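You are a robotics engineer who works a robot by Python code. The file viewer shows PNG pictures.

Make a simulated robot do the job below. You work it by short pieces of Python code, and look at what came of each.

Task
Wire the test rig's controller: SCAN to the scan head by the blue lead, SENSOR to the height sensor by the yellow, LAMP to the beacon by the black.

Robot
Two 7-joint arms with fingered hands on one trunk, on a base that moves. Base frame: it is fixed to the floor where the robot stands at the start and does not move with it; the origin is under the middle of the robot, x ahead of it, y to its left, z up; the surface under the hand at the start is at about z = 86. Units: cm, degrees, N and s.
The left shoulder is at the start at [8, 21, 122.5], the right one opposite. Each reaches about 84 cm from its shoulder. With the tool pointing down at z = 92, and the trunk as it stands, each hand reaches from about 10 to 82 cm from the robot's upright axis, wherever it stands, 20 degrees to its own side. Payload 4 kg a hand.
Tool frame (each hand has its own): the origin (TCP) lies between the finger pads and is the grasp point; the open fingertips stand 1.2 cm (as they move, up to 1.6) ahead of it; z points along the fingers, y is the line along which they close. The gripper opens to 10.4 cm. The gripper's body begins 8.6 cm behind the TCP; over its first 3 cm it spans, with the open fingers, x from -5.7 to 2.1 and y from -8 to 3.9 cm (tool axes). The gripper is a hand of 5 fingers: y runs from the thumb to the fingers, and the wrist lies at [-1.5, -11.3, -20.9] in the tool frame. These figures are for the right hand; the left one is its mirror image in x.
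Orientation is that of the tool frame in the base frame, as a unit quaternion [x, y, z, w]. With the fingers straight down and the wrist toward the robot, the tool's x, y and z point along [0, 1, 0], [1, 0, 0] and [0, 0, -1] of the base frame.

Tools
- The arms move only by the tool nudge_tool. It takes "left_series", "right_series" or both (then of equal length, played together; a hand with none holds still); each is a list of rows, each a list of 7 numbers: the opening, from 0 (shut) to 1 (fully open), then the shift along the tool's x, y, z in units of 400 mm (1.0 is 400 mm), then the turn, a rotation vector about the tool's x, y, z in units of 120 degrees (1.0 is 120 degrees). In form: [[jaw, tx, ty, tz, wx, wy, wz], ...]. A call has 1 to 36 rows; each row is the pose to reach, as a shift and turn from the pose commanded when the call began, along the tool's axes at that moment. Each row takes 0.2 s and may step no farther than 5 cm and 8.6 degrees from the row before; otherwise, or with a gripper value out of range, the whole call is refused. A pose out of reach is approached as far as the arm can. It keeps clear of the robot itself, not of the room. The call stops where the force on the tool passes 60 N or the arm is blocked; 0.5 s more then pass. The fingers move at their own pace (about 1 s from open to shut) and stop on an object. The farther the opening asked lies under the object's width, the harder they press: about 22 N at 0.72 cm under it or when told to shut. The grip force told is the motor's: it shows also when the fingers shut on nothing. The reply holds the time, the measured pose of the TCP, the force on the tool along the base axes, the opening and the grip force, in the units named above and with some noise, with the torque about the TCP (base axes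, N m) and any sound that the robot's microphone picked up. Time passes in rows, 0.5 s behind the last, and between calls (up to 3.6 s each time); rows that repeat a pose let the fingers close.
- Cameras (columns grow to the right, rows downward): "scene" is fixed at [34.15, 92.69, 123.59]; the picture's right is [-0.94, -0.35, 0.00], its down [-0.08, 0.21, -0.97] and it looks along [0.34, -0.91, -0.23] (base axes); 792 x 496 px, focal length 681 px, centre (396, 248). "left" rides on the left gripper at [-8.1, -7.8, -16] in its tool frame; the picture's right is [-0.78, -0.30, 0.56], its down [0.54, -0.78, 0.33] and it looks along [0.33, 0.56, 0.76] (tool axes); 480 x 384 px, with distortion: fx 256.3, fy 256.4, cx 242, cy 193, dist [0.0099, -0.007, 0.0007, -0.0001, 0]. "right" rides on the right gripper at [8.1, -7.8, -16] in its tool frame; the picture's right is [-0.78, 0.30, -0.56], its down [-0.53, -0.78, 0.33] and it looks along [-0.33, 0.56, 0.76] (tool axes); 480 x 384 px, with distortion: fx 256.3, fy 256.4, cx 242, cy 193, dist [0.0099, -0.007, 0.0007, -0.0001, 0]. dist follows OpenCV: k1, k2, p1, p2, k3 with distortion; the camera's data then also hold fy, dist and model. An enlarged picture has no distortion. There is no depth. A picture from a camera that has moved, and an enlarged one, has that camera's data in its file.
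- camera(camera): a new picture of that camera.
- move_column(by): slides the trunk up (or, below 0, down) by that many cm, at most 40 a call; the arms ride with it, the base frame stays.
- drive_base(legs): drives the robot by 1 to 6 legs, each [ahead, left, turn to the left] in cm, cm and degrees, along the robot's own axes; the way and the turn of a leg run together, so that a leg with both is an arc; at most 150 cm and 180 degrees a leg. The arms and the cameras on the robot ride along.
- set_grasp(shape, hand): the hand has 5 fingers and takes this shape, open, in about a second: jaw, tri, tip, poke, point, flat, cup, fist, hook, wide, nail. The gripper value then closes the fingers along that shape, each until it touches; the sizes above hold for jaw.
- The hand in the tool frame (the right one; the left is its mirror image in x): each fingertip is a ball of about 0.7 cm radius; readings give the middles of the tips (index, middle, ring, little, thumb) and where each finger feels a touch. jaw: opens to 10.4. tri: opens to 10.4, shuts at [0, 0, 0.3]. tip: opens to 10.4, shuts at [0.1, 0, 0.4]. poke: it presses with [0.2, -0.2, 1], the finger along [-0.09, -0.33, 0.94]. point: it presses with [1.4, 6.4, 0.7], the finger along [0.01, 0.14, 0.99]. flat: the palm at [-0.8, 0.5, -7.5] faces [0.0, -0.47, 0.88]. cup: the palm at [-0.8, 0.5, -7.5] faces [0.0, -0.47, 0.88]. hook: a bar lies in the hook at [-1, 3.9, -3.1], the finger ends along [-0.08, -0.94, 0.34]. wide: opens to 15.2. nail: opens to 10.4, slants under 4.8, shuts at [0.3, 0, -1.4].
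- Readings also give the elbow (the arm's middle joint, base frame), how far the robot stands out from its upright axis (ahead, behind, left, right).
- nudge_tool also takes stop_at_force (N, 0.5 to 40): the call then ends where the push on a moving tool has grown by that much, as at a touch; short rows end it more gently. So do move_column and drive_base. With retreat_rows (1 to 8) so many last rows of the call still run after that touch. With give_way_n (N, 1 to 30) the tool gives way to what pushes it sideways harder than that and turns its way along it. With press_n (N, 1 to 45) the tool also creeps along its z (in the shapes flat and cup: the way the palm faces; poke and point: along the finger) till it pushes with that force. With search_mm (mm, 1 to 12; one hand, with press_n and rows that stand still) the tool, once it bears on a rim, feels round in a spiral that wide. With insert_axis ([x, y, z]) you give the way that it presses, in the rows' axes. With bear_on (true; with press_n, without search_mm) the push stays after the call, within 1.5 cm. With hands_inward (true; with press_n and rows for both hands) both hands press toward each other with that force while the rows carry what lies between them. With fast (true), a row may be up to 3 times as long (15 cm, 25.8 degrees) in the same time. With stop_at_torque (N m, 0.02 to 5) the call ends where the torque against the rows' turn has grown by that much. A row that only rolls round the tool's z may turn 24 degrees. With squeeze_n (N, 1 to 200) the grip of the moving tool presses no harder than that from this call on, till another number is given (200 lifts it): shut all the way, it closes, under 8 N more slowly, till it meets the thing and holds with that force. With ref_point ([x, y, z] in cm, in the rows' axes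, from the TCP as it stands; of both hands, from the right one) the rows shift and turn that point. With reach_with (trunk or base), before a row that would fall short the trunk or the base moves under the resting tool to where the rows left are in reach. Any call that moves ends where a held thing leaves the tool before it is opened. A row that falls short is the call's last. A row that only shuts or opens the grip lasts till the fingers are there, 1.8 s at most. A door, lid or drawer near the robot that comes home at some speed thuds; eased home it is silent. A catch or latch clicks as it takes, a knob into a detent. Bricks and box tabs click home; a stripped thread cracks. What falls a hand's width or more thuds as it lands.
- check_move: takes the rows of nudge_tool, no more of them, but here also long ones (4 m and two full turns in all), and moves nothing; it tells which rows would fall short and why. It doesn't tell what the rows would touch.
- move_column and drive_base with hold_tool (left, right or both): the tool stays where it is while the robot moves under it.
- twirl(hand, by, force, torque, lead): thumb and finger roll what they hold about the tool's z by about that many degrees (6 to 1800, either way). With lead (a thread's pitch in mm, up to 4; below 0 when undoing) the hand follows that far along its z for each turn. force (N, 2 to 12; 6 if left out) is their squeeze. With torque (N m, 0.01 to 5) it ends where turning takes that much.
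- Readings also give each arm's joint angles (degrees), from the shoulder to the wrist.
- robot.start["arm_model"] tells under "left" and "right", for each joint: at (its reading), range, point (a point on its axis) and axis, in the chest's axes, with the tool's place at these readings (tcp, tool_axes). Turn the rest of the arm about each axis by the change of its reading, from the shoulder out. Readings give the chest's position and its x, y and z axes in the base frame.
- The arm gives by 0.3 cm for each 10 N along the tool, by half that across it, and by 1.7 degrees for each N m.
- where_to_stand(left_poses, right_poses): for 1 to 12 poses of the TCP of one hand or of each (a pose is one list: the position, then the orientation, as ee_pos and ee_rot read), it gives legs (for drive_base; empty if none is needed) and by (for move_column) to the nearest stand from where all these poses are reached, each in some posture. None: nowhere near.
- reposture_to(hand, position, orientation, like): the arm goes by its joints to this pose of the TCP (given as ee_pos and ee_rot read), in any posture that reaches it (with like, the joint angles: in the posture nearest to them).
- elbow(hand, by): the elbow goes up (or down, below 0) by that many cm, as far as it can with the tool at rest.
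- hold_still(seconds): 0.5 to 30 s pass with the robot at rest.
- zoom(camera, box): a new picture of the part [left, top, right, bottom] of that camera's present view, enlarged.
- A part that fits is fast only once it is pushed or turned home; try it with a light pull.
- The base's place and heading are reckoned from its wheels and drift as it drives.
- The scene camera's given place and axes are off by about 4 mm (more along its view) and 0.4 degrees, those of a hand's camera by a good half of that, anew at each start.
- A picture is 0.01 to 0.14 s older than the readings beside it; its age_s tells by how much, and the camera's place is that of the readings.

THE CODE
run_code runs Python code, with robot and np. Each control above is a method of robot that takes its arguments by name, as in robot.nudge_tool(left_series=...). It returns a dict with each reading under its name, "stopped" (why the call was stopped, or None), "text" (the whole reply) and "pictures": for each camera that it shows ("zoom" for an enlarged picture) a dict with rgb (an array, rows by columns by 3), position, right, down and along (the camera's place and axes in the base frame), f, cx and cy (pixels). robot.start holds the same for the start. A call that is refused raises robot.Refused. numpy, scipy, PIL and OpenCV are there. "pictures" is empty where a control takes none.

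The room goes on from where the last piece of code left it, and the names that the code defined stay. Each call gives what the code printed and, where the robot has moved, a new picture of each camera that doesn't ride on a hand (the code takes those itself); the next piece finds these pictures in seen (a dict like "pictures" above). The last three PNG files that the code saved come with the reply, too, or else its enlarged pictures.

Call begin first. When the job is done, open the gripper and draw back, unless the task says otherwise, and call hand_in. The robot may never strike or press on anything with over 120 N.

Request:
begin()

```text
The code runs in /workdir/runs/start0.
time: 0.0
left_ee_pos: [49.48, 44.62, 115.78]
left_ee_rot: [0.706, 0.708, -0.001, 0.0]
left_wrist_force: [0.8, -0.1, -0.4]
left_moment: [0.01, 0.0, -0.03]
left_width: 10.34
left_gripper_force: 0.1
left_shape: jaw
left_fingertips: [[-0.63, 5.79, 0.29], [1.11, 5.9, 0.36], [2.77, 5.97, 0.03], [4.27, 5.67, -1.9], [-0.02, -5.83, 0.16]]
left_joint angles: [75.3, 85.5, -53.3, 84.9, 77.6, -89.0, 4.3]
left_elbow: [14.07, 49.87, 119.1]
right_ee_pos: [45.29, -32.23, 119.61]
right_ee_rot: [0.707, 0.707, 0.0, -0.001]
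right_wrist_force: [0.0, 0.2, -0.3]
right_moment: [0.02, -0.03, 0.01]
right_width: 10.36
right_gripper_force: 0.0
right_shape: jaw
right_fingertips: [[0.6, 5.77, 0.24], [-1.14, 5.85, 0.36], [-2.88, 5.98, -0.03], [-4.37, 5.74, -1.86], [0.02, -5.97, 0.2]]
right_joint angles: [57.4, 79.7, -33.5, 103.9, 65.8, -115.3, 23.9]
right_elbow: [22.65, -46.27, 115.46]
trunk travel left (down, up): [-60.0, 24.0]
robot x, y, heading: [0.22, 0.1, -0.3]
stands out: [57.1, 27.0, 56.0, 53.6]
chest position: [0.19, 0.01, 122.58]
chest axes: [[1.0, 0.0, -0.0023], [0.0, 1.0, -0.0003], [0.0023, 0.0003, 1.0]]
at 0 s; pictures: scene
```

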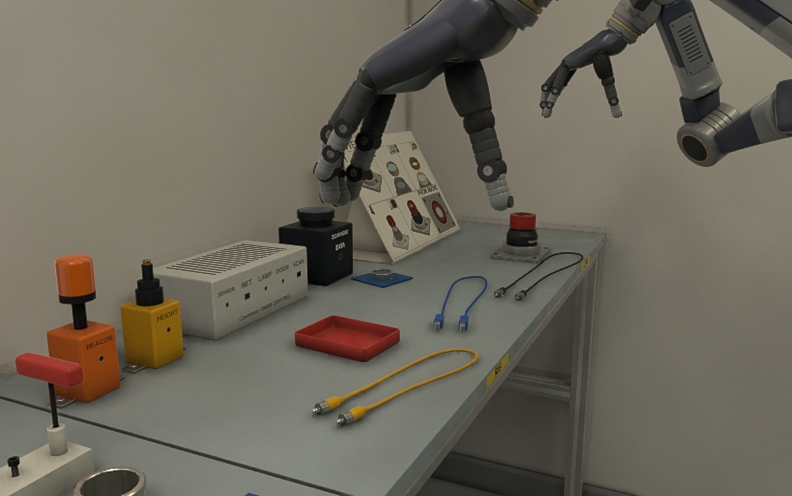

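```python
from PIL import Image
def save(p,name): Image.fromarray(p['rgb']).save(name)
r=robot.zoom(camera='scene',box=[140,190,370,350]); save(r['pictures']['zoom'],'a.png'); print(r['text'])
r=robot.camera(camera='left'); save(r['pictures']['left'],'b.png'); print(r['text'])
r=robot.camera(camera='right'); save(r['pictures']['right'],'c.png')
print({k:v for k,v in r['pictures']['right'].items() if k!='rgb'})
print(robot.start.keys()); print(robot.start['arm_model'])
```

```text
3.10 times; it has an f, cx and cy of its own
taken
{'position': array([ 37.49, -24.04, 135.52]), 'right': array([ 0.296 , -0.7762,  0.5567]), 'down': array([-0.7771, -0.5346, -0.3321]), 'along': array([ 0.5554, -0.3344, -0.7614]), 'f': 256.3, 'cx': 242.0, 'cy': 193.0, 'fy': 256.4, 'dist': array([ 0.0099, -0.007 ,  0.0007, -0.0001,  0.    ]), 'model': 'radial', 'age_s': 0.031}
dict_keys(['stopped', 'text', 'time', 'left_ee_pos', 'left_ee_rot', 'left_wrist_force', 'left_moment', 'left_width', 'left_gripper_force', 'left_shape', 'left_fingertips', 'left_joint angles', 'left_elbow', 'right_ee_pos', 'right_ee_rot', 'right_wrist_force', 'right_moment', 'right_width', 'right_gripper_force', 'right_shape', 'right_fingertips', 'right_joint angles', 'right_elbow', 'trunk travel left (down, up)', 'robot x, y, heading', 'stands out', 'chest position', 'chest axes', 'pictures', 'arm_model'])
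{'left': {'at': [75.25, 85.53, -53.27, 84.94, 77.61, -89.03, 4.29], 'range': [[-107.0, 107.0], [-66.0, 124.0], [-147.0, 147.0], [2.0, 147.0], [-164.0, 164.0], [-115.0, 115.0], [-172.0, 172.0]], 'point': [[7.71, 20.96, 7.03], [7.72, 20.96, 0.03], [10.01, 29.64, -0.66], [13.77, 50.2, -3.47], [21.13, 47.55, 2.44], [37.55, 46.05, 14.45], [41.78, 46.06, 8.87]], 'axis': [[-0.0023, -0.0003, 1.0], [0.9671, -0.2545, 0.0021], [-0.2539, -0.9641, 0.0771], [0.5643, -0.2124, -0.7978], [-0.8049, 0.0734, -0.5889], [-0.0583, -0.9973, -0.0446], [-0.6041, -0.0003, 0.7969]], 'slides': [False, False, False, False, False, False, False], 'tcp': [48.96, 44.56, -6.44], 'tool_axes': [[-0.0014, 1.0, -0.0006], [1.0, 0.0014, 0.0028], [0.0028, -0.0006, -1.0]]}, 'right': {'at': [57.43, 79.67, -33.47, 103.92, 65.82, -115.33, 23.86], 'range': [[-107.0, 107.0], [-66.0, 124.0], [-147.0, 147.0], [2.0, 147.0], [-164.0, 164.0], [-115.0, 115.0], [-172.0, 172.0]], 'point': [[7.71, -21.04, 7.02], [7.72, -21.04, 0.02], [12.49, -28.5, -1.59], [22.54, -46.25, -6.98], [25.09, -41.22, 1.04], [33.25, -33.77, 18.2], [37.48, -33.77, 12.62]], 'axis': [[0.0023, 0.0003, -1.0], [-0.8427, -0.5384, -0.0021], [0.53, -0.829, -0.1785], [-0.6509, -0.5326, 0.5409], [0.4, 0.365, 0.8407], [0.322, -0.9148, 0.2439], [0.6045, 0.0003, -0.7966]], 'slides': [False, False, False, False, False, False, False], 'tcp': [44.66, -32.26, -2.69], 'tool_axes': [[0.0003, 1.0, 0.0006], [1.0, -0.0003, 0.0033], [0.0033, 0.0006, -1.0]]}}
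at 0 s; pictures: a.png, b.png, c.png
```

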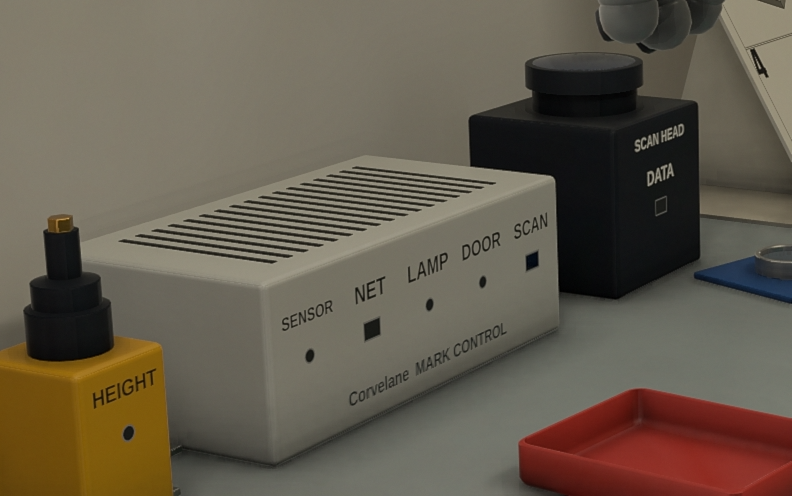

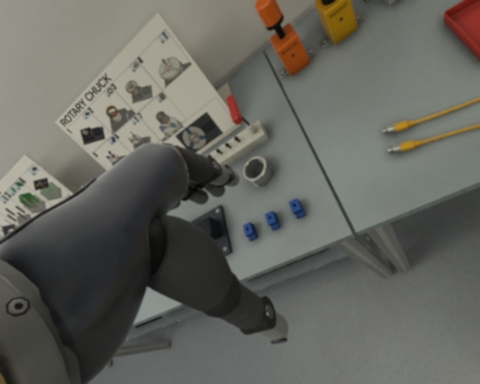

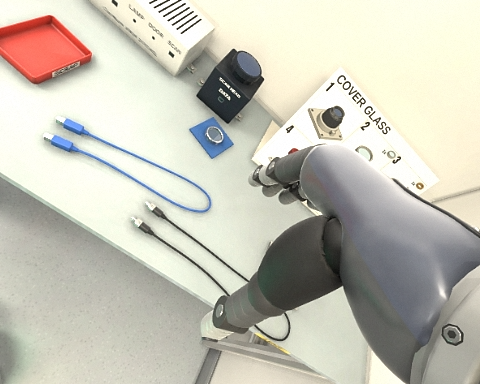

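```python
import cv2
from scipy.spatial.transform import Rotation as Rot
np.set_printoptions(precision=2,suppress=True)
def ray(p,u,v):
    if p.get('dist') is not None:
        K=np.array([[p['f'],0,p['cx']],[0,p.get('fy',p['f']),p['cy']],[0,0,1]])
        x,y=cv2.undistortPoints(np.array([[[u,v]]],float),K,np.array(p['dist']))[0,0]
    else:
        x=(u-p['cx'])/p['f']; y=(v-p['cy'])/p.get('fy',p['f'])
    d=np.array(p['along'])+x*np.array(p['right'])+y*np.array(p['down'])
    return np.array(p['position'],float),d/np.linalg.norm(d)
def onz(p,u,v,z):
    o,d=ray(p,u,v); return o+d*(z-o[2])/d[2]
def onplane(p,u,v,pt,n):
    o,d=ray(p,u,v); return o+d*(np.dot(np.array(pt)-o,n))/np.dot(d,n)
def tri(*obs):
    A=np.zeros((3,3));b=np.zeros(3);R=[]
    for p,u,v in obs:
        o,d=ray(p,u,v);M=np.eye(3)-np.outer(d,d);A+=M;b+=M@o;R.append((o,M))
    X=np.linalg.solve(A,b)
    return X,[round(float(np.linalg.norm(M@(X-o))),2) for o,M in R]
def proj(p,X):
    d=np.array(X)-np.array(p['position'])
    z=d@p['along'];x=d@p['right']/z;y=d@p['down']/z
    if p.get('dist') is not None:
        k=p['dist'];r2=x*x+y*y;s=1+k[0]*r2+k[1]*r2*r2
        x,y=x*s+2*k[2]*x*y+k[3]*(r2+2*x*x),y*s+k[2]*(r2+2*y*y)+2*k[3]*x*y
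    return np.array([p['cx']+p['f']*x,p['cy']+p.get('fy',p['f'])*y])
def Z(cam,box,name=None):
    p=robot.zoom(camera=cam,box=[int(b) for b in box])['pictures']['zoom']
    if name: save(p,name)
    return p
def C(cam,name=None):
    p=robot.camera(camera=cam)['pictures'][cam]
    if name: save(p,name)
    return p
S0=robot.start['pictures']['scene']
print({k:v for k,v in S0.items() if k!='rgb'})
z1=Z('scene',[290,370,422,452],'a.png')
z2=Z('scene',[410,265,542,347],'b.png')
z3=Z('right',[30,100,190,250],'c.png')
print({k:v for k,v in z3.items() if k!='rgb'},z3['rgb'].shape)
```

```text
{'position': array([ 34.15,  92.69, 123.59]), 'right': array([-0.94, -0.35,  0.  ]), 'down': array([-0.08,  0.21, -0.97]), 'along': array([ 0.34, -0.91, -0.23]), 'f': 681.4, 'cx': 396.0, 'cy': 248.0, 'age_s': 0.049}
{'position': array([ 37.49, -24.04, 135.52]), 'right': array([ 0.3 , -0.78,  0.56]), 'down': array([-0.78, -0.53, -0.33]), 'along': array([ 0.56, -0.33, -0.76]), 'f': 657.0, 'cx': 577.3, 'cy': 238.1, 'age_s': 0.031} (384, 480, 3)
at 0 s; pictures: a.png, b.png, c.png
```

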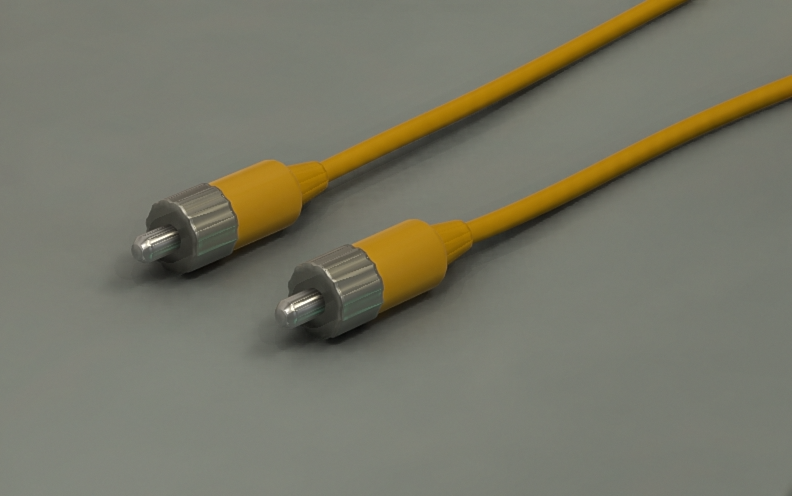

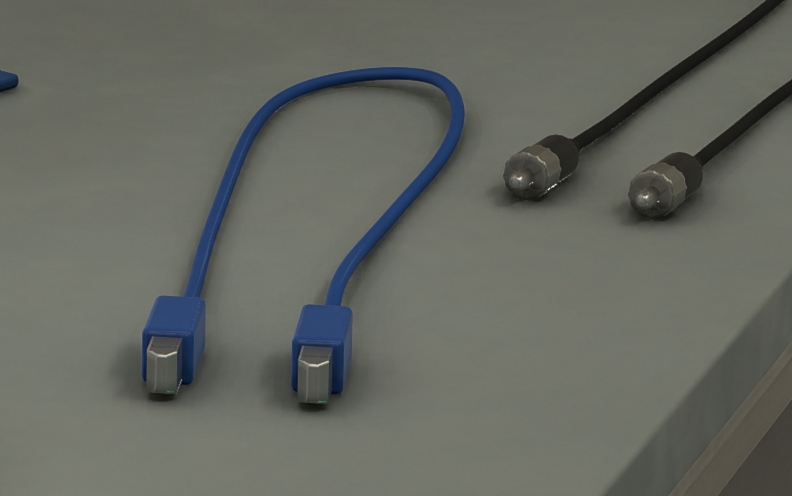

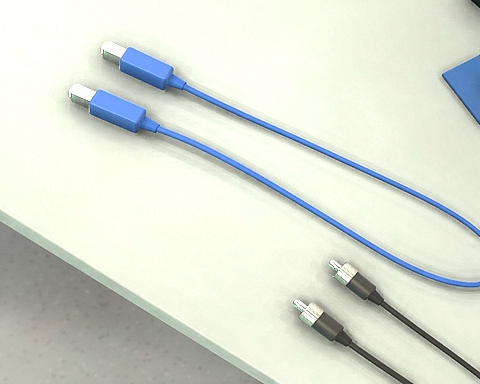

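```python
np.set_printoptions(precision=3,suppress=True)
print({k:v for k,v in z1.items() if k!='rgb'})
z4=Z('scene',[265,225,365,288],'a.png')
z5=Z('right',[150,20,260,120],'b.png')
z6=Z('scene',[60,290,200,378],'c.png')
```

```text
{'position': array([ 34.15,  92.69, 123.59]), 'right': array([-0.938, -0.346,  0.   ]), 'down': array([-0.078,  0.211, -0.974]), 'along': array([ 0.337, -0.914, -0.225]), 'f': 4088.2, 'cx': 636.0, 'cy': -730.0, 'age_s': 0.049}
at 0 s; pictures: a.png, b.png, c.png
```

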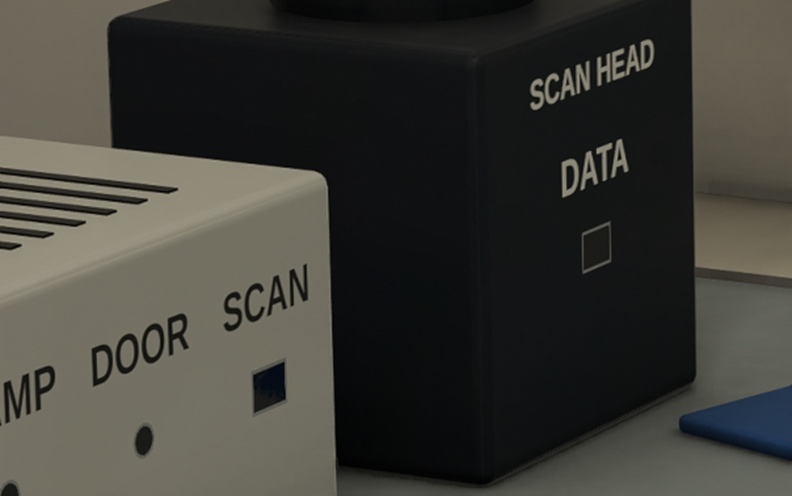

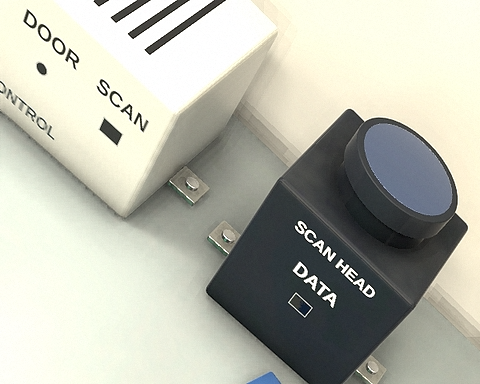

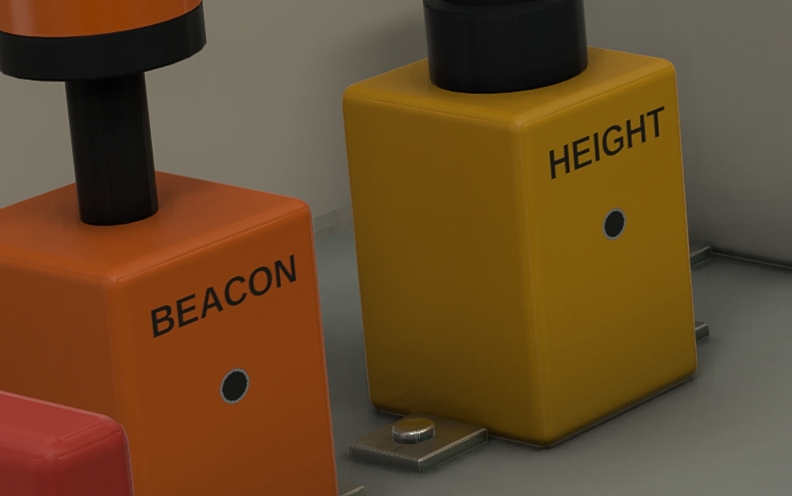

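```python
print('SCAN',tri((z4,269,386),(z5,112,132)))
print('DATA',tri((z4,596,247),(z5,301,305)))
print('blue1 nose',tri((z2,162,378),(z3,104,50)))
print('blue2 nose',tri((z2,313,385),(z3,72,93)))
print('black1 nose',tri((z2,516,183),(z3,332,264)))
print('black2 nose',tri((z2,645,202),(z3,297,303)))
L0=C('left'); R0=C('right')
z7=Z('left',[250,0,400,120],'a.png')
z8=Z('left',[360,70,480,170],'b.png')
z9=Z('right',[70,0,220,120],'c.png')
```

```text
SCAN (array([ 92.18 , -13.847,  90.803]), [0.18, 0.18])
DATA (array([ 90.845, -28.975,  90.776]), [0.17, 0.17])
blue1 nose (array([63.613, -6.643, 86.488]), [0.16, 0.16])
blue2 nose (array([59.606, -7.301, 86.56 ]), [0.19, 0.19])
black1 nose (array([ 58.402, -27.305,  86.528]), [0.23, 0.23])
black2 nose (array([ 54.37 , -26.692,  86.572]), [0.15, 0.15])
at 0 s; pictures: a.png, b.png, c.png
```

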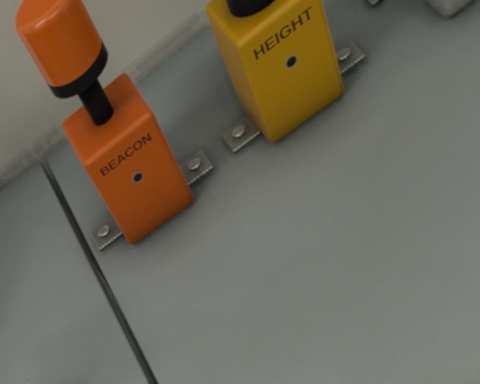

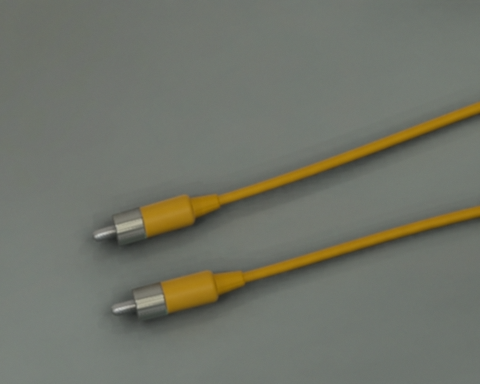

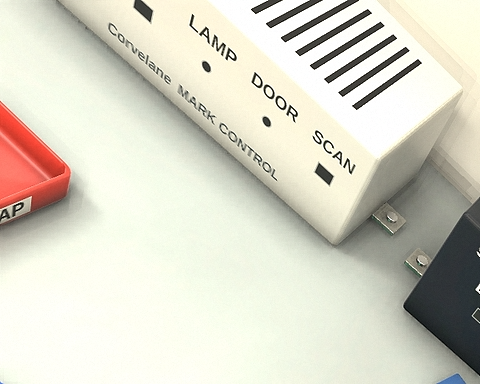

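```python
print('BEACON',tri((z6,234,385),(z7,138,177)))
print('HEIGHT',tri((z6,614,223),(z7,291,62)))
print('yel1 nose',tri((z1,135,248),(z8,94,236)))
print('yel2 nose',tri((z1,279,314),(z8,112,309)))
za=Z('scene',[140,190,370,350])
print('LAMP',tri((za,429,304),(z9,206,66)))
print('DOOR',tri((za,482,282),(z9,266,121)))
print('SCAN',tri((za,532,261),(z9,324,174)))
print('NET',tri((za,372,328),(z9,143,11)))
print('SENSOR',onz(za,309,355,90.8))
print('ctrl corners bottom', onz(za,275,464,86),onz(za,559,326,86),onz(z9,335,245,86))
for n,uv in dict(trayA=(295,345),trayB=(364,362),trayC=(399,343),tab1=(605,233),tab2=(395,490),ybend=(478,355),blbend=(470,277),bkbend=(570,253),pad1=(351,279),pad2=(385,288),pad3=(412,278),estop=(522,255)).items(): print(n,onz(S0,*uv,86))
print('height corners',onz(z6,372,408,86),onz(z6,545,447,86),onz(z6,697,373,86))
print('beacon corners',onz(z7,135,244,86),onz(z7,193,200,86))
print('height corners',onz(z7,273,143,86),onz(z7,344,90,86))
print('scanhead',onz(z4,487,485,86),onz(z4,695,382,86))
```

```text
BEACON (array([96.2  , 30.309, 90.615]), [0.38, 0.38])
HEIGHT (array([95.053, 18.751, 90.635]), [0.41, 0.41])
yel1 nose (array([68.635, 26.676, 86.61 ]), [0.35, 0.35])
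yel2 nose (array([64.881, 28.134, 86.615]), [0.3, 0.3])
LAMP (array([93.038, -3.681, 90.828]), [0.21, 0.21])
DOOR (array([92.596, -8.693, 90.8  ]), [0.2, 0.2])
SCAN (array([ 92.139, -13.777,  90.789]), [0.18, 0.18])
NET (array([93.461,  1.273, 90.774]), [0.29, 0.29])
SENSOR [94.464  5.861 90.8  ]
ctrl corners bottom [94.711  8.926 86.   ] [ 92.334 -17.023  86.   ] [ 91.838 -16.762  86.   ]
trayA [82.146  6.706 86.   ]
trayB [69.759  9.209 86.   ]
trayC [67.648  0.469 86.   ]
tab1 [ 43.516 -96.211  86.   ]
tab2 [54.583 37.526 86.   ]
ybend [55.186  1.038 86.   ]
blbend [ 66.785 -40.104  86.   ]
bkbend [ 49.785 -69.107  86.   ]
pad1 [ 89.244 -30.193  86.   ]
pad2 [ 80.37  -26.521  86.   ]
pad3 [ 77.785 -35.229  86.   ]
estop [ 60.113 -63.153  86.   ]
height corners [101.413  21.025  86.   ] [95.687 21.537 86.   ] [95.202 16.266 86.   ]
beacon corners [95.6   32.746 86.   ] [95.32  27.723 86.   ]
height corners [94.65  21.424 86.   ] [94.294 16.13  86.   ]
scanhead [ 91.502 -23.455  86.   ] [ 90.591 -34.259  86.   ]
at 0 s; pictures: 016_zoom.png
```

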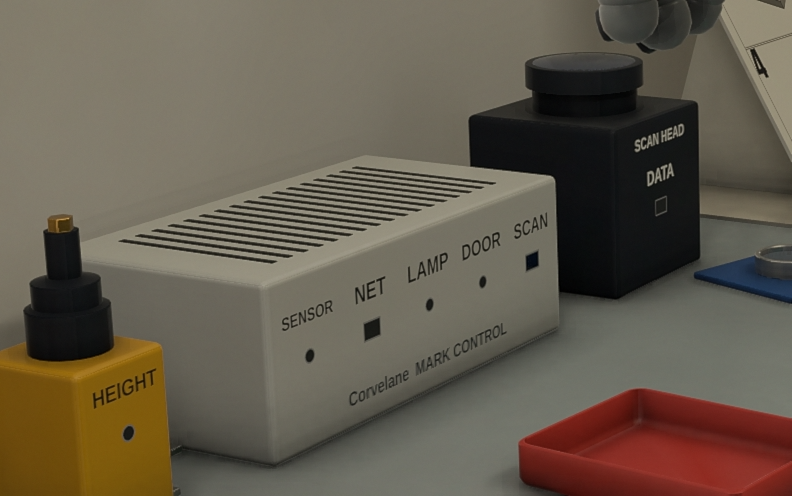

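```python
ST={'r':robot.start}
JAW={'left':1.0,'right':1.0}
def upd(r):
    if 'right_ee_pos' in r or 'left_ee_pos' in r:
        d=dict(ST['r']); d.update(r); ST['r']=d
    return r
def pose(h):
    r=ST['r']; return np.array(r[h+'_ee_pos'],float),Rot.from_quat(r[h+'_ee_rot']).as_matrix()
def rows_to(h,p,R,jaw=None,step=3.0,ang=6.0,n=None,p0=None,R0=None):
    if p0 is None: p0,R0=pose(h)
    if jaw is None: jaw=JAW[h]
    d=R0.T@(np.array(p)-p0); w=Rot.from_matrix(R0.T@R).as_rotvec(degrees=True)
    if n is None: n=max(1,int(np.ceil(max(np.linalg.norm(d)/step,np.linalg.norm(w)/ang))))
    return [[float(jaw)]+list(map(float,d*k/n/40))+list(map(float,w*k/n/120)) for k in range(1,n+1)]
def nud(h,rows,**kw):
    r=robot.nudge_tool(**{h+'_series':rows},**kw); JAW[h]=rows[-1][0]; return upd(r)
def brief(h,r=None):
    s=ST['r']
    print(h,'pos',s[h+'_ee_pos'],'F',s[h+'_wrist_force'],'M',s[h+'_moment'],'w',s[h+'_width'],'g',s[h+'_gripper_force'],'stop:',(r or s).get('stopped'))
def goto(h,p,R=None,jaw=None,step=3.0,ang=6.0,quiet=False,**kw):
    if R is None: R=pose(h)[1]
    while True:
        rows=rows_to(h,p,R,jaw,step,ang)
        r=nud(h,rows[:36],**kw)
        if len(rows)<=36 or r['stopped']: break
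    if not quiet:
        brief(h,r); p1,R1=pose(h)
        e=np.linalg.norm(p1-p); a=np.degrees(Rot.from_matrix(R1.T@R).magnitude())
        if e>0.3 or a>1.5: print('  ERR',round(e,2),round(a,1)); print(r['text'][:300])
    return r
def grip(h,jaw,n=1,**kw): return nud(h,[[float(jaw),0,0,0,0,0,0]]*n,**kw)
for sh in ['tip','nail','tri']:
    r=upd(robot.set_grasp(shape=sh,hand='right')); print(sh,r['right_fingertips'])
    for j in [0.3,0.14]:
        r=grip('right',j); print(j,r['right_width'],r['right_fingertips'])
    Z('scene',[500,0,690,130],sh+'.png')
print(r['text'])
```

```text
tip [[0.11, 5.75, 0.27], [-0.85, -0.29, -4.29], [-2.51, -0.68, -5.33], [-3.66, -0.77, -5.53], [0.02, -5.97, 0.2]]
0.3 3.13 [[-0.02, 2.23, 0.39], [-0.92, -0.44, -4.65], [-2.53, -0.73, -5.54], [-3.7, -0.87, -6.12], [-0.02, -2.35, 0.31]]
0.14 1.24 [[0.05, 1.36, 0.41], [-0.92, -0.44, -4.65], [-2.55, -0.72, -5.56], [-3.59, -0.83, -6.22], [0.03, -1.55, 0.27]]
nail [[0.05, 5.7, 0.3], [-0.92, -0.44, -4.65], [-2.51, -0.73, -5.49], [-3.59, -0.83, -6.22], [-0.05, -5.86, 0.16]]
0.3 3.1 [[0.27, 2.29, -1.4], [-0.93, -0.46, -4.81], [-2.5, -0.7, -5.56], [-3.73, -0.82, -6.19], [0.12, -2.25, -1.43]]
0.14 1.44 [[0.33, 1.39, -1.49], [-0.93, -0.48, -4.69], [-2.41, -0.74, -5.48], [-3.54, -0.86, -6.3], [0.2, -1.47, -1.55]]
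tri [[0.72, 5.82, 0.25], [-0.92, 5.44, 0.44], [-2.41, -0.74, -5.48], [-3.67, -0.8, -6.22], [0.09, -5.69, 0.33]]
0.3 3.07 [[0.96, 2.24, 0.34], [-0.96, 2.19, 0.37], [-2.41, -0.74, -5.48], [-3.61, -0.8, -6.14], [-0.03, -2.23, 0.26]]
0.14 1.47 [[0.87, 1.52, 0.41], [-0.98, 1.48, 0.32], [-2.62, -0.74, -5.54], [-3.61, -0.8, -6.14], [0.02, -1.55, 0.22]]
time: 13.8
left_ee_pos: [49.51, 44.62, 115.81]
left_ee_rot: [0.706, 0.708, -0.002, -0.001]
left_wrist_force: [0.4, 0.3, -0.1]
left_mean force: [-0.03, -0.03, 0.0]
left_moment: [-0.02, -0.03, 0.02]
left_width: 10.34
left_gripper_force: 0.1
left_shape: jaw
left_fingertips: [[-0.63, 5.79, 0.29], [1.11, 5.9, 0.36], [2.77, 5.97, 0.03], [4.27, 5.67, -1.9], [-0.02, -5.83, 0.16]]
left_joint angles: [75.2, 85.6, -53.3, 84.8, 77.6, -89.1, 4.3]
left_elbow: [14.21, 50.21, 119.38]
right_ee_pos: [45.2, -32.31, 119.67]
right_ee_rot: [0.707, 0.707, 0.0, -0.001]
right_wrist_force: [0.9, -0.9, 0.0]
right_mean force: [0.05, 0.03, 0.11]
right_moment: [0.01, 0.01, -0.01]
right_width: 1.47
right_gripper_force: 0.0
right_shape: tri
right_fingertips: [[0.87, 1.52, 0.41], [-0.98, 1.48, 0.32], [-2.62, -0.74, -5.54], [-3.61, -0.8, -6.14], [0.02, -1.55, 0.22]]
right_joint angles: [57.5, 79.7, -33.3, 103.9, 65.9, -115.5, 23.8]
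right_elbow: [22.65, -46.27, 115.46]
right joints allow a turn about the tool's z of: [40.0, -100.0]
trunk travel left (down, up): [-60.0, 24.0]
robot x, y, heading: [0.22, 0.1, -0.3]
stands out: [57.1, 27.0, 56.0, 53.6]
chest position: [0.18, 0.01, 122.58]
chest axes: [[1.0, 0.0, -0.0022], [0.0, 1.0, -0.0003], [0.0022, 0.0003, 1.0]]
at 14 s; pictures: scene, tip.png, nail.png, tri.png
```

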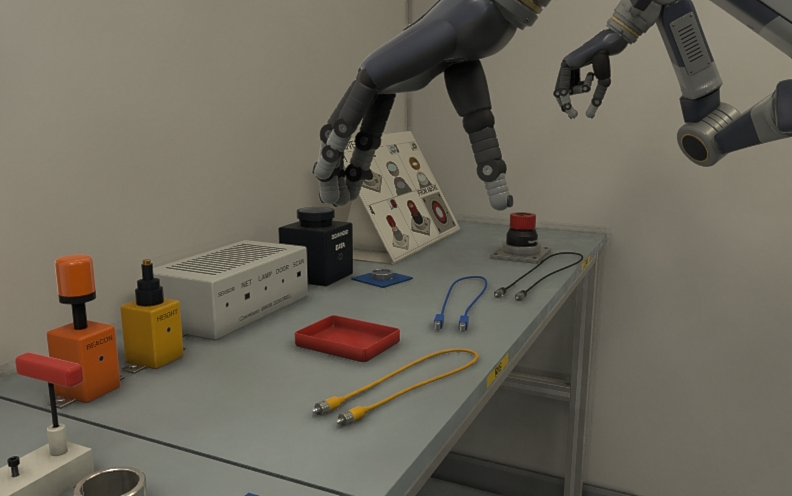

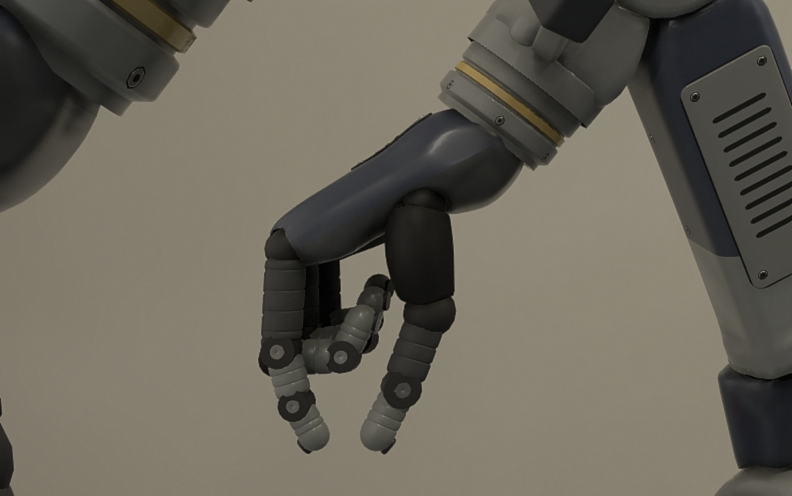

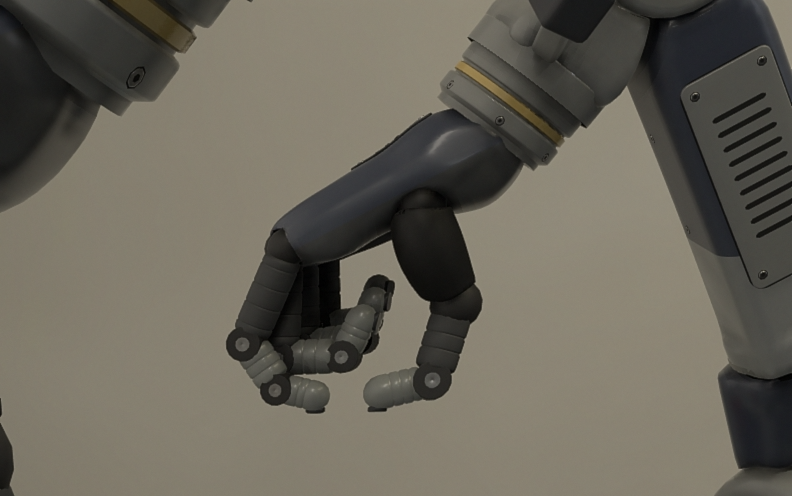

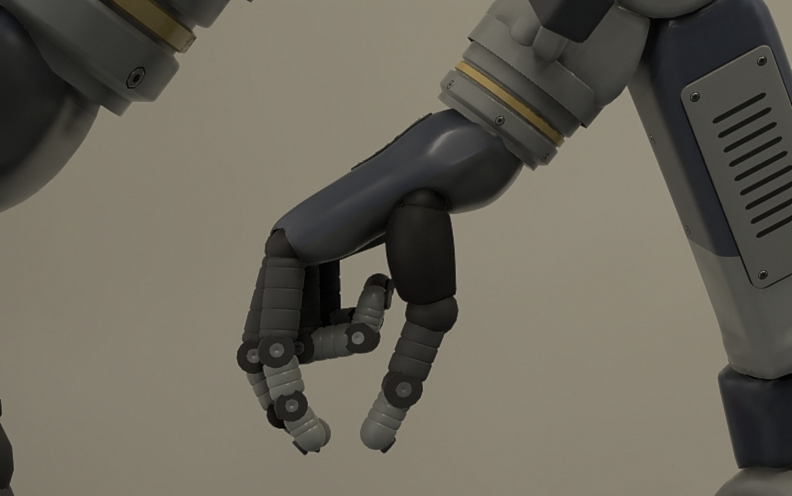

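```python
r=upd(robot.set_grasp(shape='tip',hand='right')); JAW['right']=1
RD=np.array([[0,1,0],[1,0,0],[0,0,-1.]]).T
goto('right',[60,-18,97],RD,jaw=0.3)
R1=C('right','a.png')
def ZP(cam,X,half,name=None,p=None):
    if p is None: p=C(cam)
    u,v=proj(p,X); H,W=p['rgb'].shape[:2]
    hw=half; hh=half*H/W
    u=min(max(u,hw),W-hw); v=min(max(v,hh),H-hh)
    return Z(cam,[round(u-hw),round(v-hh),round(u+hw),round(v+hh)],name)
def up(p,name,s=2):
    im=Image.fromarray(p['rgb']); im.resize((im.width*s,im.height*s),Image.LANCZOS).save(name)
zb1=ZP('right',[61.6,-9,86.5],45,p=R1); up(zb1,'b.png')
zb2=ZP('scene',[61.6,-7,86.5],33,'c.png',p=S0)
```

```text
right pos [59.83, -17.84, 97.07] F [0.0, -0.2, -0.4] M [-0.03, 0.0, 0.02] w 2.93 g 0.0 stop: None
at 18 s; pictures: scene, a.png, b.png, c.png
```

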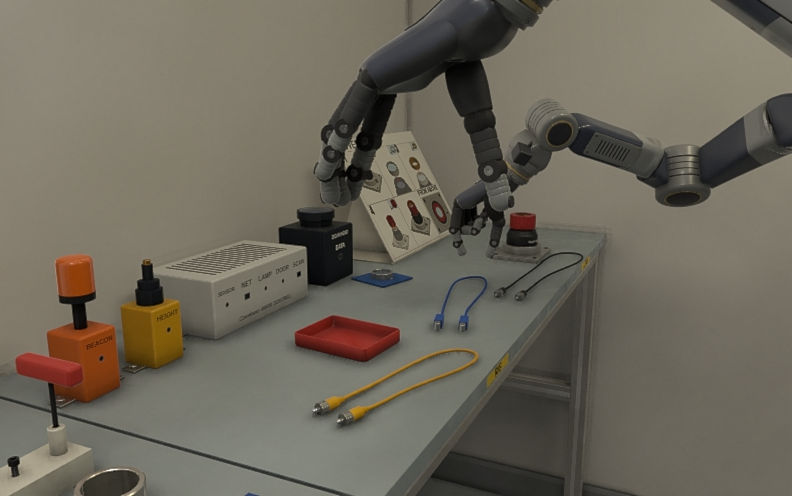

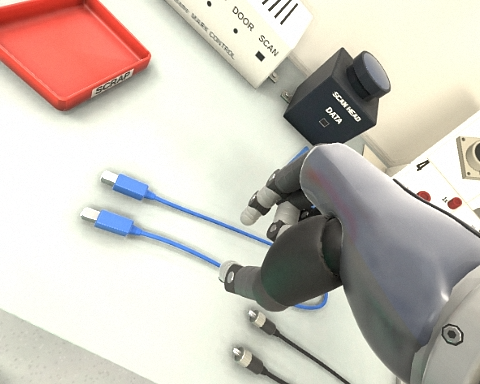

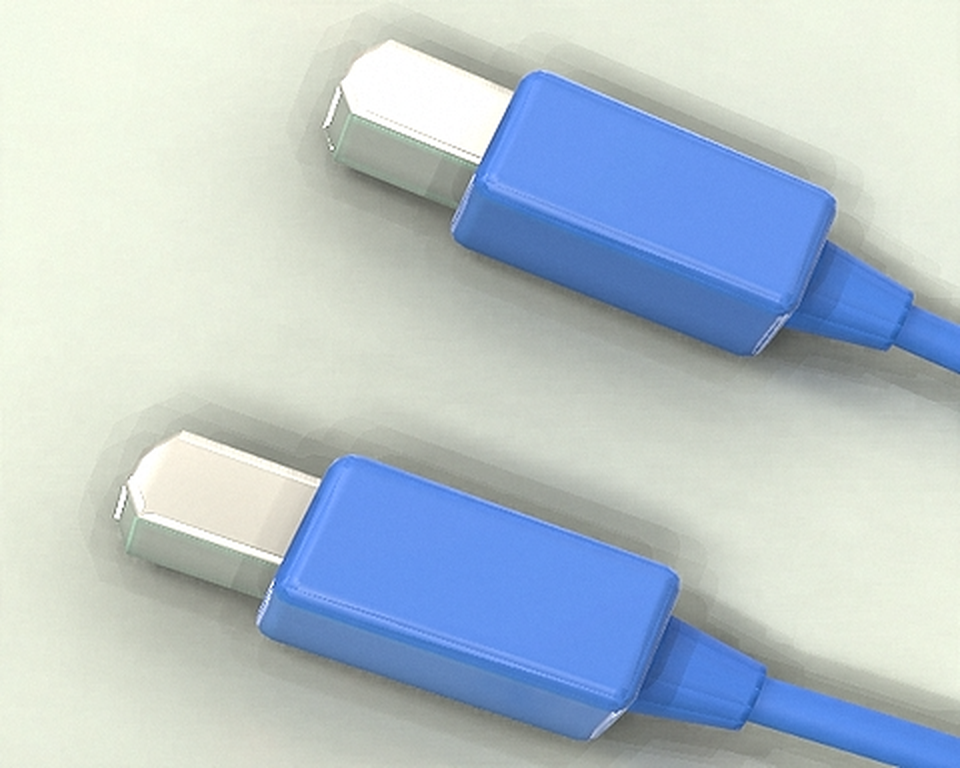

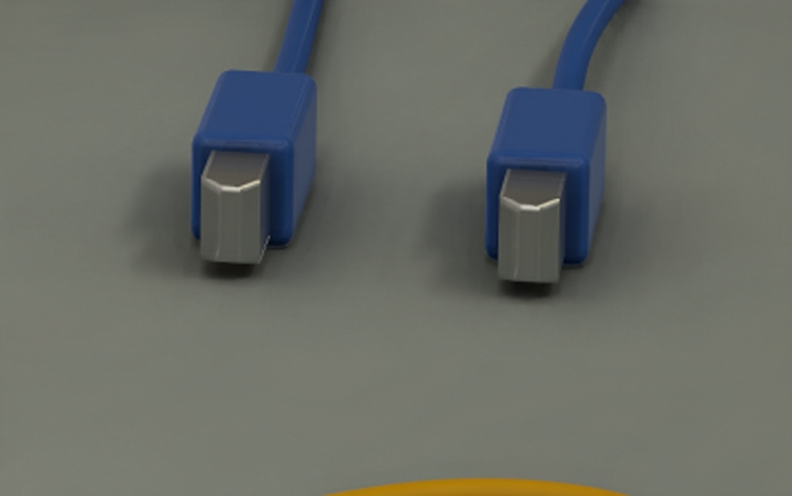

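```python
zs1=ZP('right',[92.15,-13.8,90.8],20,p=R1); up(zs1,'a.png')
zs2=ZP('right',[90.85,-28.98,90.8],20,p=R1); up(zs2,'b.png')
zs3=ZP('scene',[91.5,-21,90.8],40,'c.png',p=S0)
```

```text
at 18 s; pictures: a.png, b.png, c.png
```

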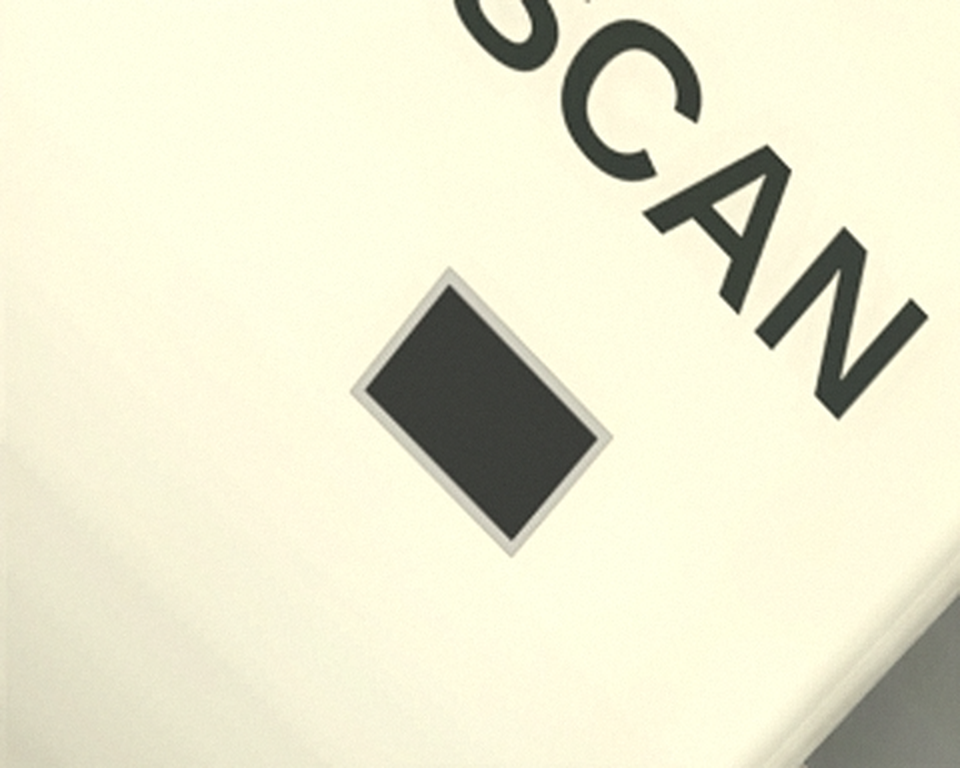

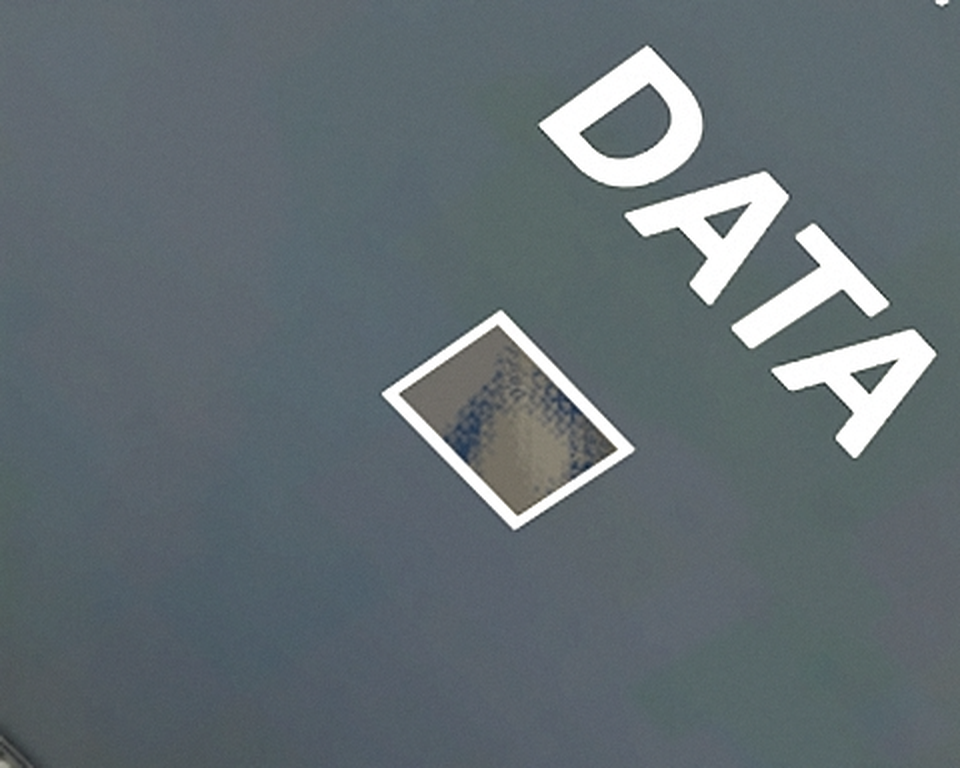

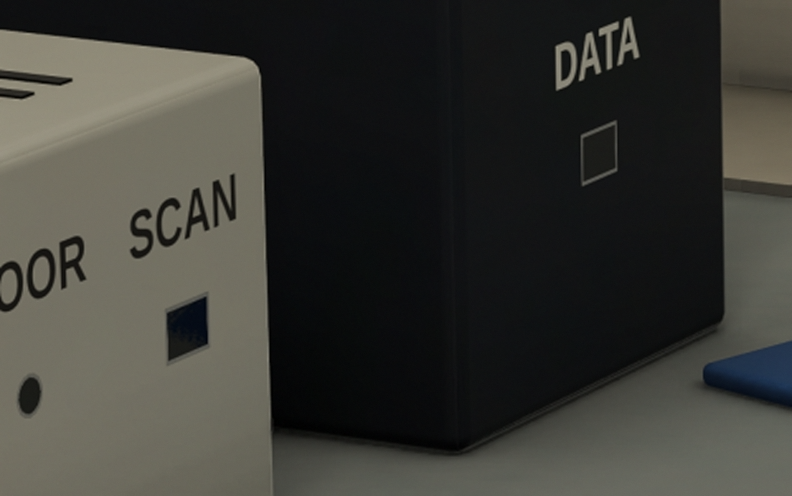

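```python
a=np.radians(-5.0); NX=np.array([np.cos(a),np.sin(a),0]); NY=np.array([-np.sin(a),np.cos(a),0])
for nm,p,c,pts in [('SCAN',zs1,[92.15,-13.8,90.8],[(450,285),(598,438),(511,541),(366,390)]),('DATA',zs2,[90.85,-28.98,90.8],[(499,325),(617,448),(517,515),(399,395)])]:
    P=np.array([onplane(p,u/2,v/2,c,NX) for u,v in pts]); print(nm,P, np.linalg.norm(P-np.roll(P,1,0),axis=1))
print(tri((zs1,481/2,413/2),(zs3,187,328),(z5,112,132)))
print(tri((zs2,508/2,420/2),(zs3,599,153),(z5,301,305)))
# plug dims
for nm,z,pts in [('body top',87.5,[(533,68),(838,198),(790,315),(478,185)]),('nose top',87.25,[(390,40),(514,90),(480,162),(352,112)])]:
    P=np.array([onz(zb1,u/2,v/2,z) for u,v in pts]); print(nm,P, np.linalg.norm(P-np.roll(P,1,0),axis=1))
P=[onplane(zb2,u,v,[63.6,-6.8,86.5],[0,1,0]) for u,v in [(202,183),(260,183),(260,261),(202,259)]];print(np.array(P))
P=[onplane(zb2,u,v,[63.6,-8.2,86.5],[0,1,0]) for u,v in [(192,138),(290,140),(290,247),(192,244)]];print(np.array(P))
```

```text
SCAN [[ 92.195 -13.288  91.22 ]
 [ 92.079 -14.609  91.227]
 [ 92.079 -14.614  90.294]
 [ 92.194 -13.293  90.302]] [0.919 1.326 0.933 1.327]
DATA [[ 90.879 -28.651  91.24 ]
 [ 90.765 -29.953  91.241]
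 [ 90.764 -29.963  90.328]
 [ 90.878 -28.66   90.319]] [0.921 1.307 0.913 1.308]
(array([ 92.186, -13.894,  90.775]), [0.06, 0.19, 0.16])
(array([ 90.821, -29.104,  90.785]), [0.18, 0.19, 0.2])
body top [[ 64.115  -7.823  87.5  ]
 [ 64.595 -10.709  87.5  ]
 [ 63.293 -10.925  87.5  ]
 [ 62.849  -8.049  87.5  ]] [1.286 2.926 1.32  2.91 ]
nose top [[63.74  -6.703 87.25 ]
 [63.942 -7.79  87.25 ]
 [63.157 -7.93  87.25 ]
 [62.953 -6.831 87.25 ]] [0.797 1.105 0.798 1.118]
[[64.221 -6.8   87.158]
 [63.402 -6.8   87.257]
 [63.385 -6.8   86.144]
 [64.207 -6.8   86.07 ]]
[[64.797 -8.2   87.279]
 [63.396 -8.2   87.417]
 [63.371 -8.2   85.873]
 [64.777 -8.2   85.742]]
at 18 s; pictures: none, as the robot has not moved
```

```python
from scipy.optimize import least_squares
AM=robot.start['arm_model']
def fk(h,q,chest=None):
    m=AM[h]; R=np.eye(3); t=np.zeros(3); pts=[]
    for i in range(7):
        p=np.array(m['point'][i]); ax=np.array(m['axis'][i]); ax=ax/np.linalg.norm(ax)
        pts.append(R@p+t)
        Ri=Rot.from_rotvec(ax*np.radians(q[i]-m['at'][i])).as_matrix()
        t=t+R@(p-Ri@p); R=R@Ri
    P=R@np.array(m['tcp'])+t; RT=R@np.array(m['tool_axes']).T
    return P,RT,np.array(pts)
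P,RT,pts=fk('right',ST['r']['right_joint angles']); print(P+ST['r']['chest position'],ST['r']['right_ee_pos'],ST['r']['right_joint angles'],ST['r']['right_elbow'])
def Rz(d): return Rot.from_euler('z',d,degrees=True).as_matrix()
def Rplug(yaw,tilt,roll=0):
    # right hand, nose along tool +x side; yaw = direction of nose
    t=np.radians(tilt); x=np.array([np.cos(t),0,np.sin(t)]); z=np.array([np.sin(t),0,-np.cos(t)]); y=np.cross(z,x)
    return Rz(yaw)@Rot.from_euler('x',roll,degrees=True).as_matrix()@np.array([x,y,z]).T
def ik(h,p,R,base,q0,cz=122.58,w=0.003):
    Rb=Rz(base[2]); pc=Rb.T@(np.array(p)-np.array([base[0],base[1],cz])); Rc=Rb.T@R
    rg=np.array(AM[h]['range']); mid=rg.mean(1); half=(rg[:,1]-rg[:,0])/2
    def f(q):
        P,RT,_=fk(h,q)
        return np.r_[P-pc,Rot.from_matrix(RT@Rc.T).as_rotvec()*30,0.1*((q-mid)/half)**3,w*(q-q0)/10]
    s=least_squares(f,np.clip(q0,rg[:,0]+.1,rg[:,1]-.1),bounds=(rg[:,0],rg[:,1]))
    el=Rb@fk(h,s.x)[2][3]+np.array([base[0],base[1],cz])
    return s.x,np.linalg.norm(s.fun[:6]),el
q0=np.array(ST['r']['right_joint angles'])
np.set_printoptions(precision=2,suppress=True,linewidth=150)
for base in [(20,0,0),(20,10,-5),(20,10,-25),(20,20,-25)]:
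    print(base); q=q0
    for nm,p,R in [('pick',[62,-9.5,87.2],Rplug(99,30)),('mid',[72,-12,97],Rplug(45,30)),('SCAN',[90.6,-13.8,91.1],Rplug(-5,30)),('DATA',[89.3,-29,91.1],Rplug(-5,30))]:
        q,e,el=ik('right',p,R,base,q); print(' ',nm,q.round(0),round(e,2),el.round(0))
```

```text
[ 59.569 -17.811  97.402] [59.83, -17.84, 97.07] [38.5, 63.6, -69.9, 87.7, 38.1, -77.9, 39.0] [27.73, -39.01, 108.74]
(20, 0, 0)
  pick [  75.   52. -112.  111.   46.  -41.   46.] 0.0 [ 32. -45. 105.]
  mid [ 24.  26. -50. 112.  -9. -92.  82.] 0.0 [ 38. -27.  95.]
  SCAN [-25.  63.  17.  27. -61. -81. 127.] 0.0 [ 51. -10. 107.]
  DATA [-23.  56.  45.  49. -74. -67. 102.] 0.0 [ 49. -10. 105.]
(20, 10, -5)
  pick [ 54.   8. -40. 103.  45. -84. -12.] 0.0 [ 26. -15.  93.]
  mid [ 24.  22. -33. 110.  -1. -85.  62.] 0.0 [ 34. -17.  94.]
  SCAN [-20.  60.  14.  31. -57. -75. 118.] 0.0 [ 50.  -5. 106.]
  DATA [-12.  58.  36.  41. -66. -62.  98.] 0.0 [ 50.  -7. 105.]
(20, 10, -25)
  pick [ 40.  36. -72.  88.  62. -61.   6.] 0.0 [ 24. -29.  98.]
  mid [ 14.  45. -59.  93.  13. -77.  82.] 0.0 [ 33. -27. 101.]
  SCAN [-34.  76. -22.   2. -26. -64. 130.] 3.61 [ 47.  -9. 113.]
  DATA [-21.  75.   2.   2. -48. -56. 120.] 1.98 [ 47. -14. 113.]
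(20, 20, -25)
  pick [ 46.  43. -68.  78.  75. -65. -10.] 0.0 [ 23. -22. 100.]
  mid [ 29.  49. -61.  90.  25. -70.  71.] 0.0 [ 30. -21. 102.]
  SCAN [-25.  76. -46.   2.  -2. -59. 124.] 2.91 [ 47.  -4. 114.]
  DATA [-11.  75.  -3.   2. -40. -48. 112.] 3.33 [ 46.  -9. 113.]
at 18 s; pictures: none, as the robot has not moved
```

```python
goto('right',[55,-22,108],RD,jaw=0.3)
Rl=Rz(-100)@RD
rows=rows_to('left',[45,30,116],Rl,n=4)
print(robot.check_move(left_series=rows)['text'])
goto('left',[45,30,116],Rl,jaw=0.3)
L1=C('left'); up(L1,'a.png'); print(ST['r']['left_joint angles'],ST['r']['left_elbow'])
```

```text
right pos [55.01, -21.97, 107.87] F [-0.6, -0.5, -0.7] M [0.03, -0.01, -0.01] w 2.93 g 0.1 stop: None
every row is in reach
left fingertips at the last pose, as now bent (base frame): [[43.3, 24.3, 115.8], [44.9, 23.9, 115.7], [46.6, 23.5, 116.1], [48.1, 23.5, 118.0], [45.9, 35.7, 115.9]]
left pos [44.94, 29.93, 116.14] F [0.6, -0.1, 0.5] M [0.03, 0.01, 0.01] w 3.05 g 0.1 stop: None
[60.3, 96.5, -67.5, 70.2, 127.5, -107.7, -75.0] [21.07, 47.88, 125.19]
at 23 s; pictures: scene, a.png
```

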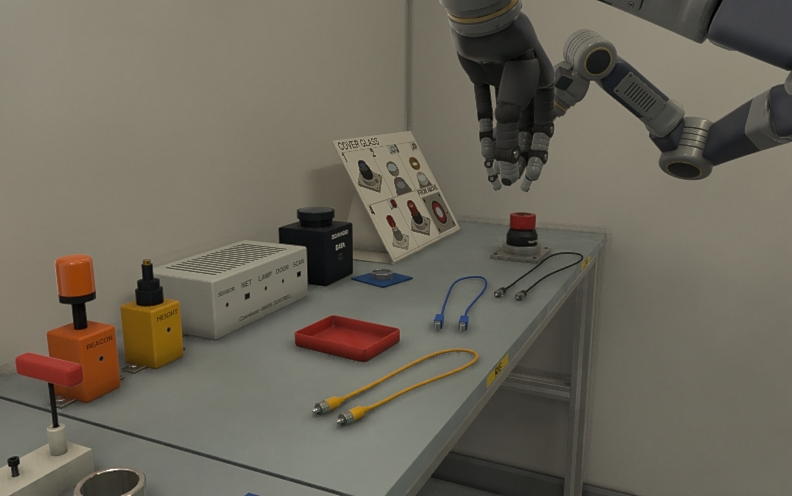

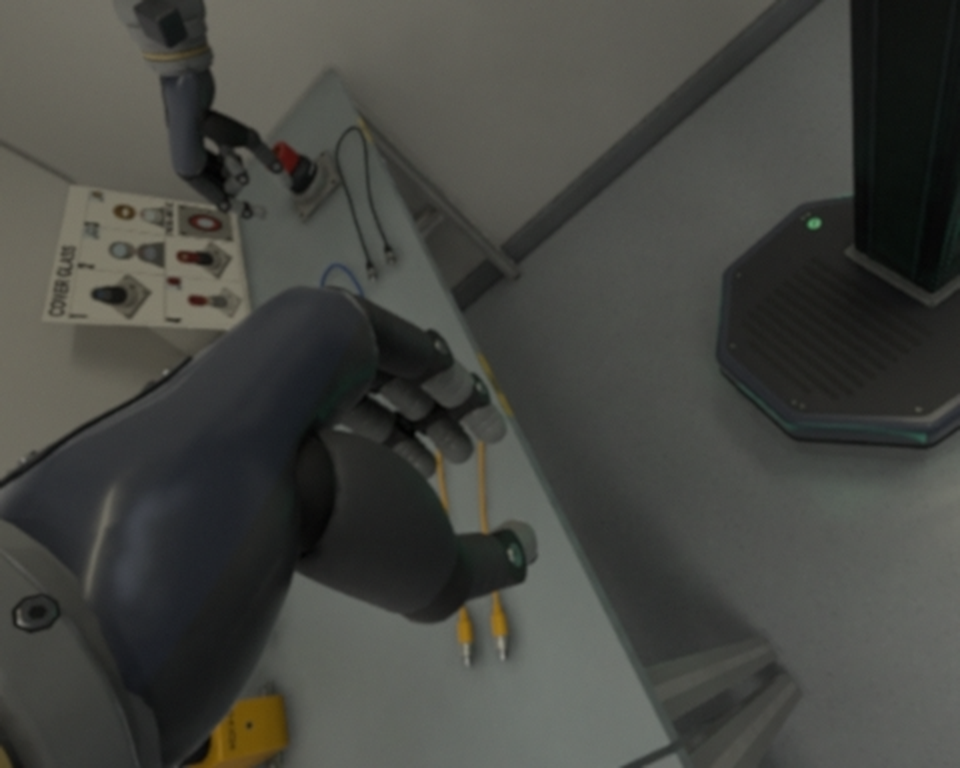

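```python
for z in (10,15,20):
    print(z,[onz(L1,u/2,v/2,z)[:2] for u,v in [(725,270),(720,355),(797,420),(930,425),(805,203)]])
print('legs',onz(L1,517/2,273/2,0),onz(L1,770/2,645/2,0),onz(L1,798/2,690/2,0))
print('edge',onz(L1,335/2,68/2,86),onz(L1,680/2,765/2,86))
```

```text
10 [array([  6.62, -32.36]), array([ 22.4 , -15.77]), array([21.73,  6.47]), array([ 6.62, 21.43]), array([-16.12, -31.84])]
15 [array([  7.92, -29.45]), array([ 23.05, -13.53]), array([22.41,  7.79]), array([ 7.92, 22.14]), array([-13.89, -28.95])]
20 [array([  9.22, -26.53]), array([ 23.71, -11.3 ]), array([23.09,  9.12]), array([ 9.22, 22.84]), array([-11.66, -26.06])]
legs [ 46.47 -92.74   0.  ] [56.93 36.03  0.  ] [58.04 44.51  0.  ]
edge [ 42.13 -93.59  86.  ] [55.52 40.89 86.  ]
at 23 s; pictures: none, as the robot has not moved
```

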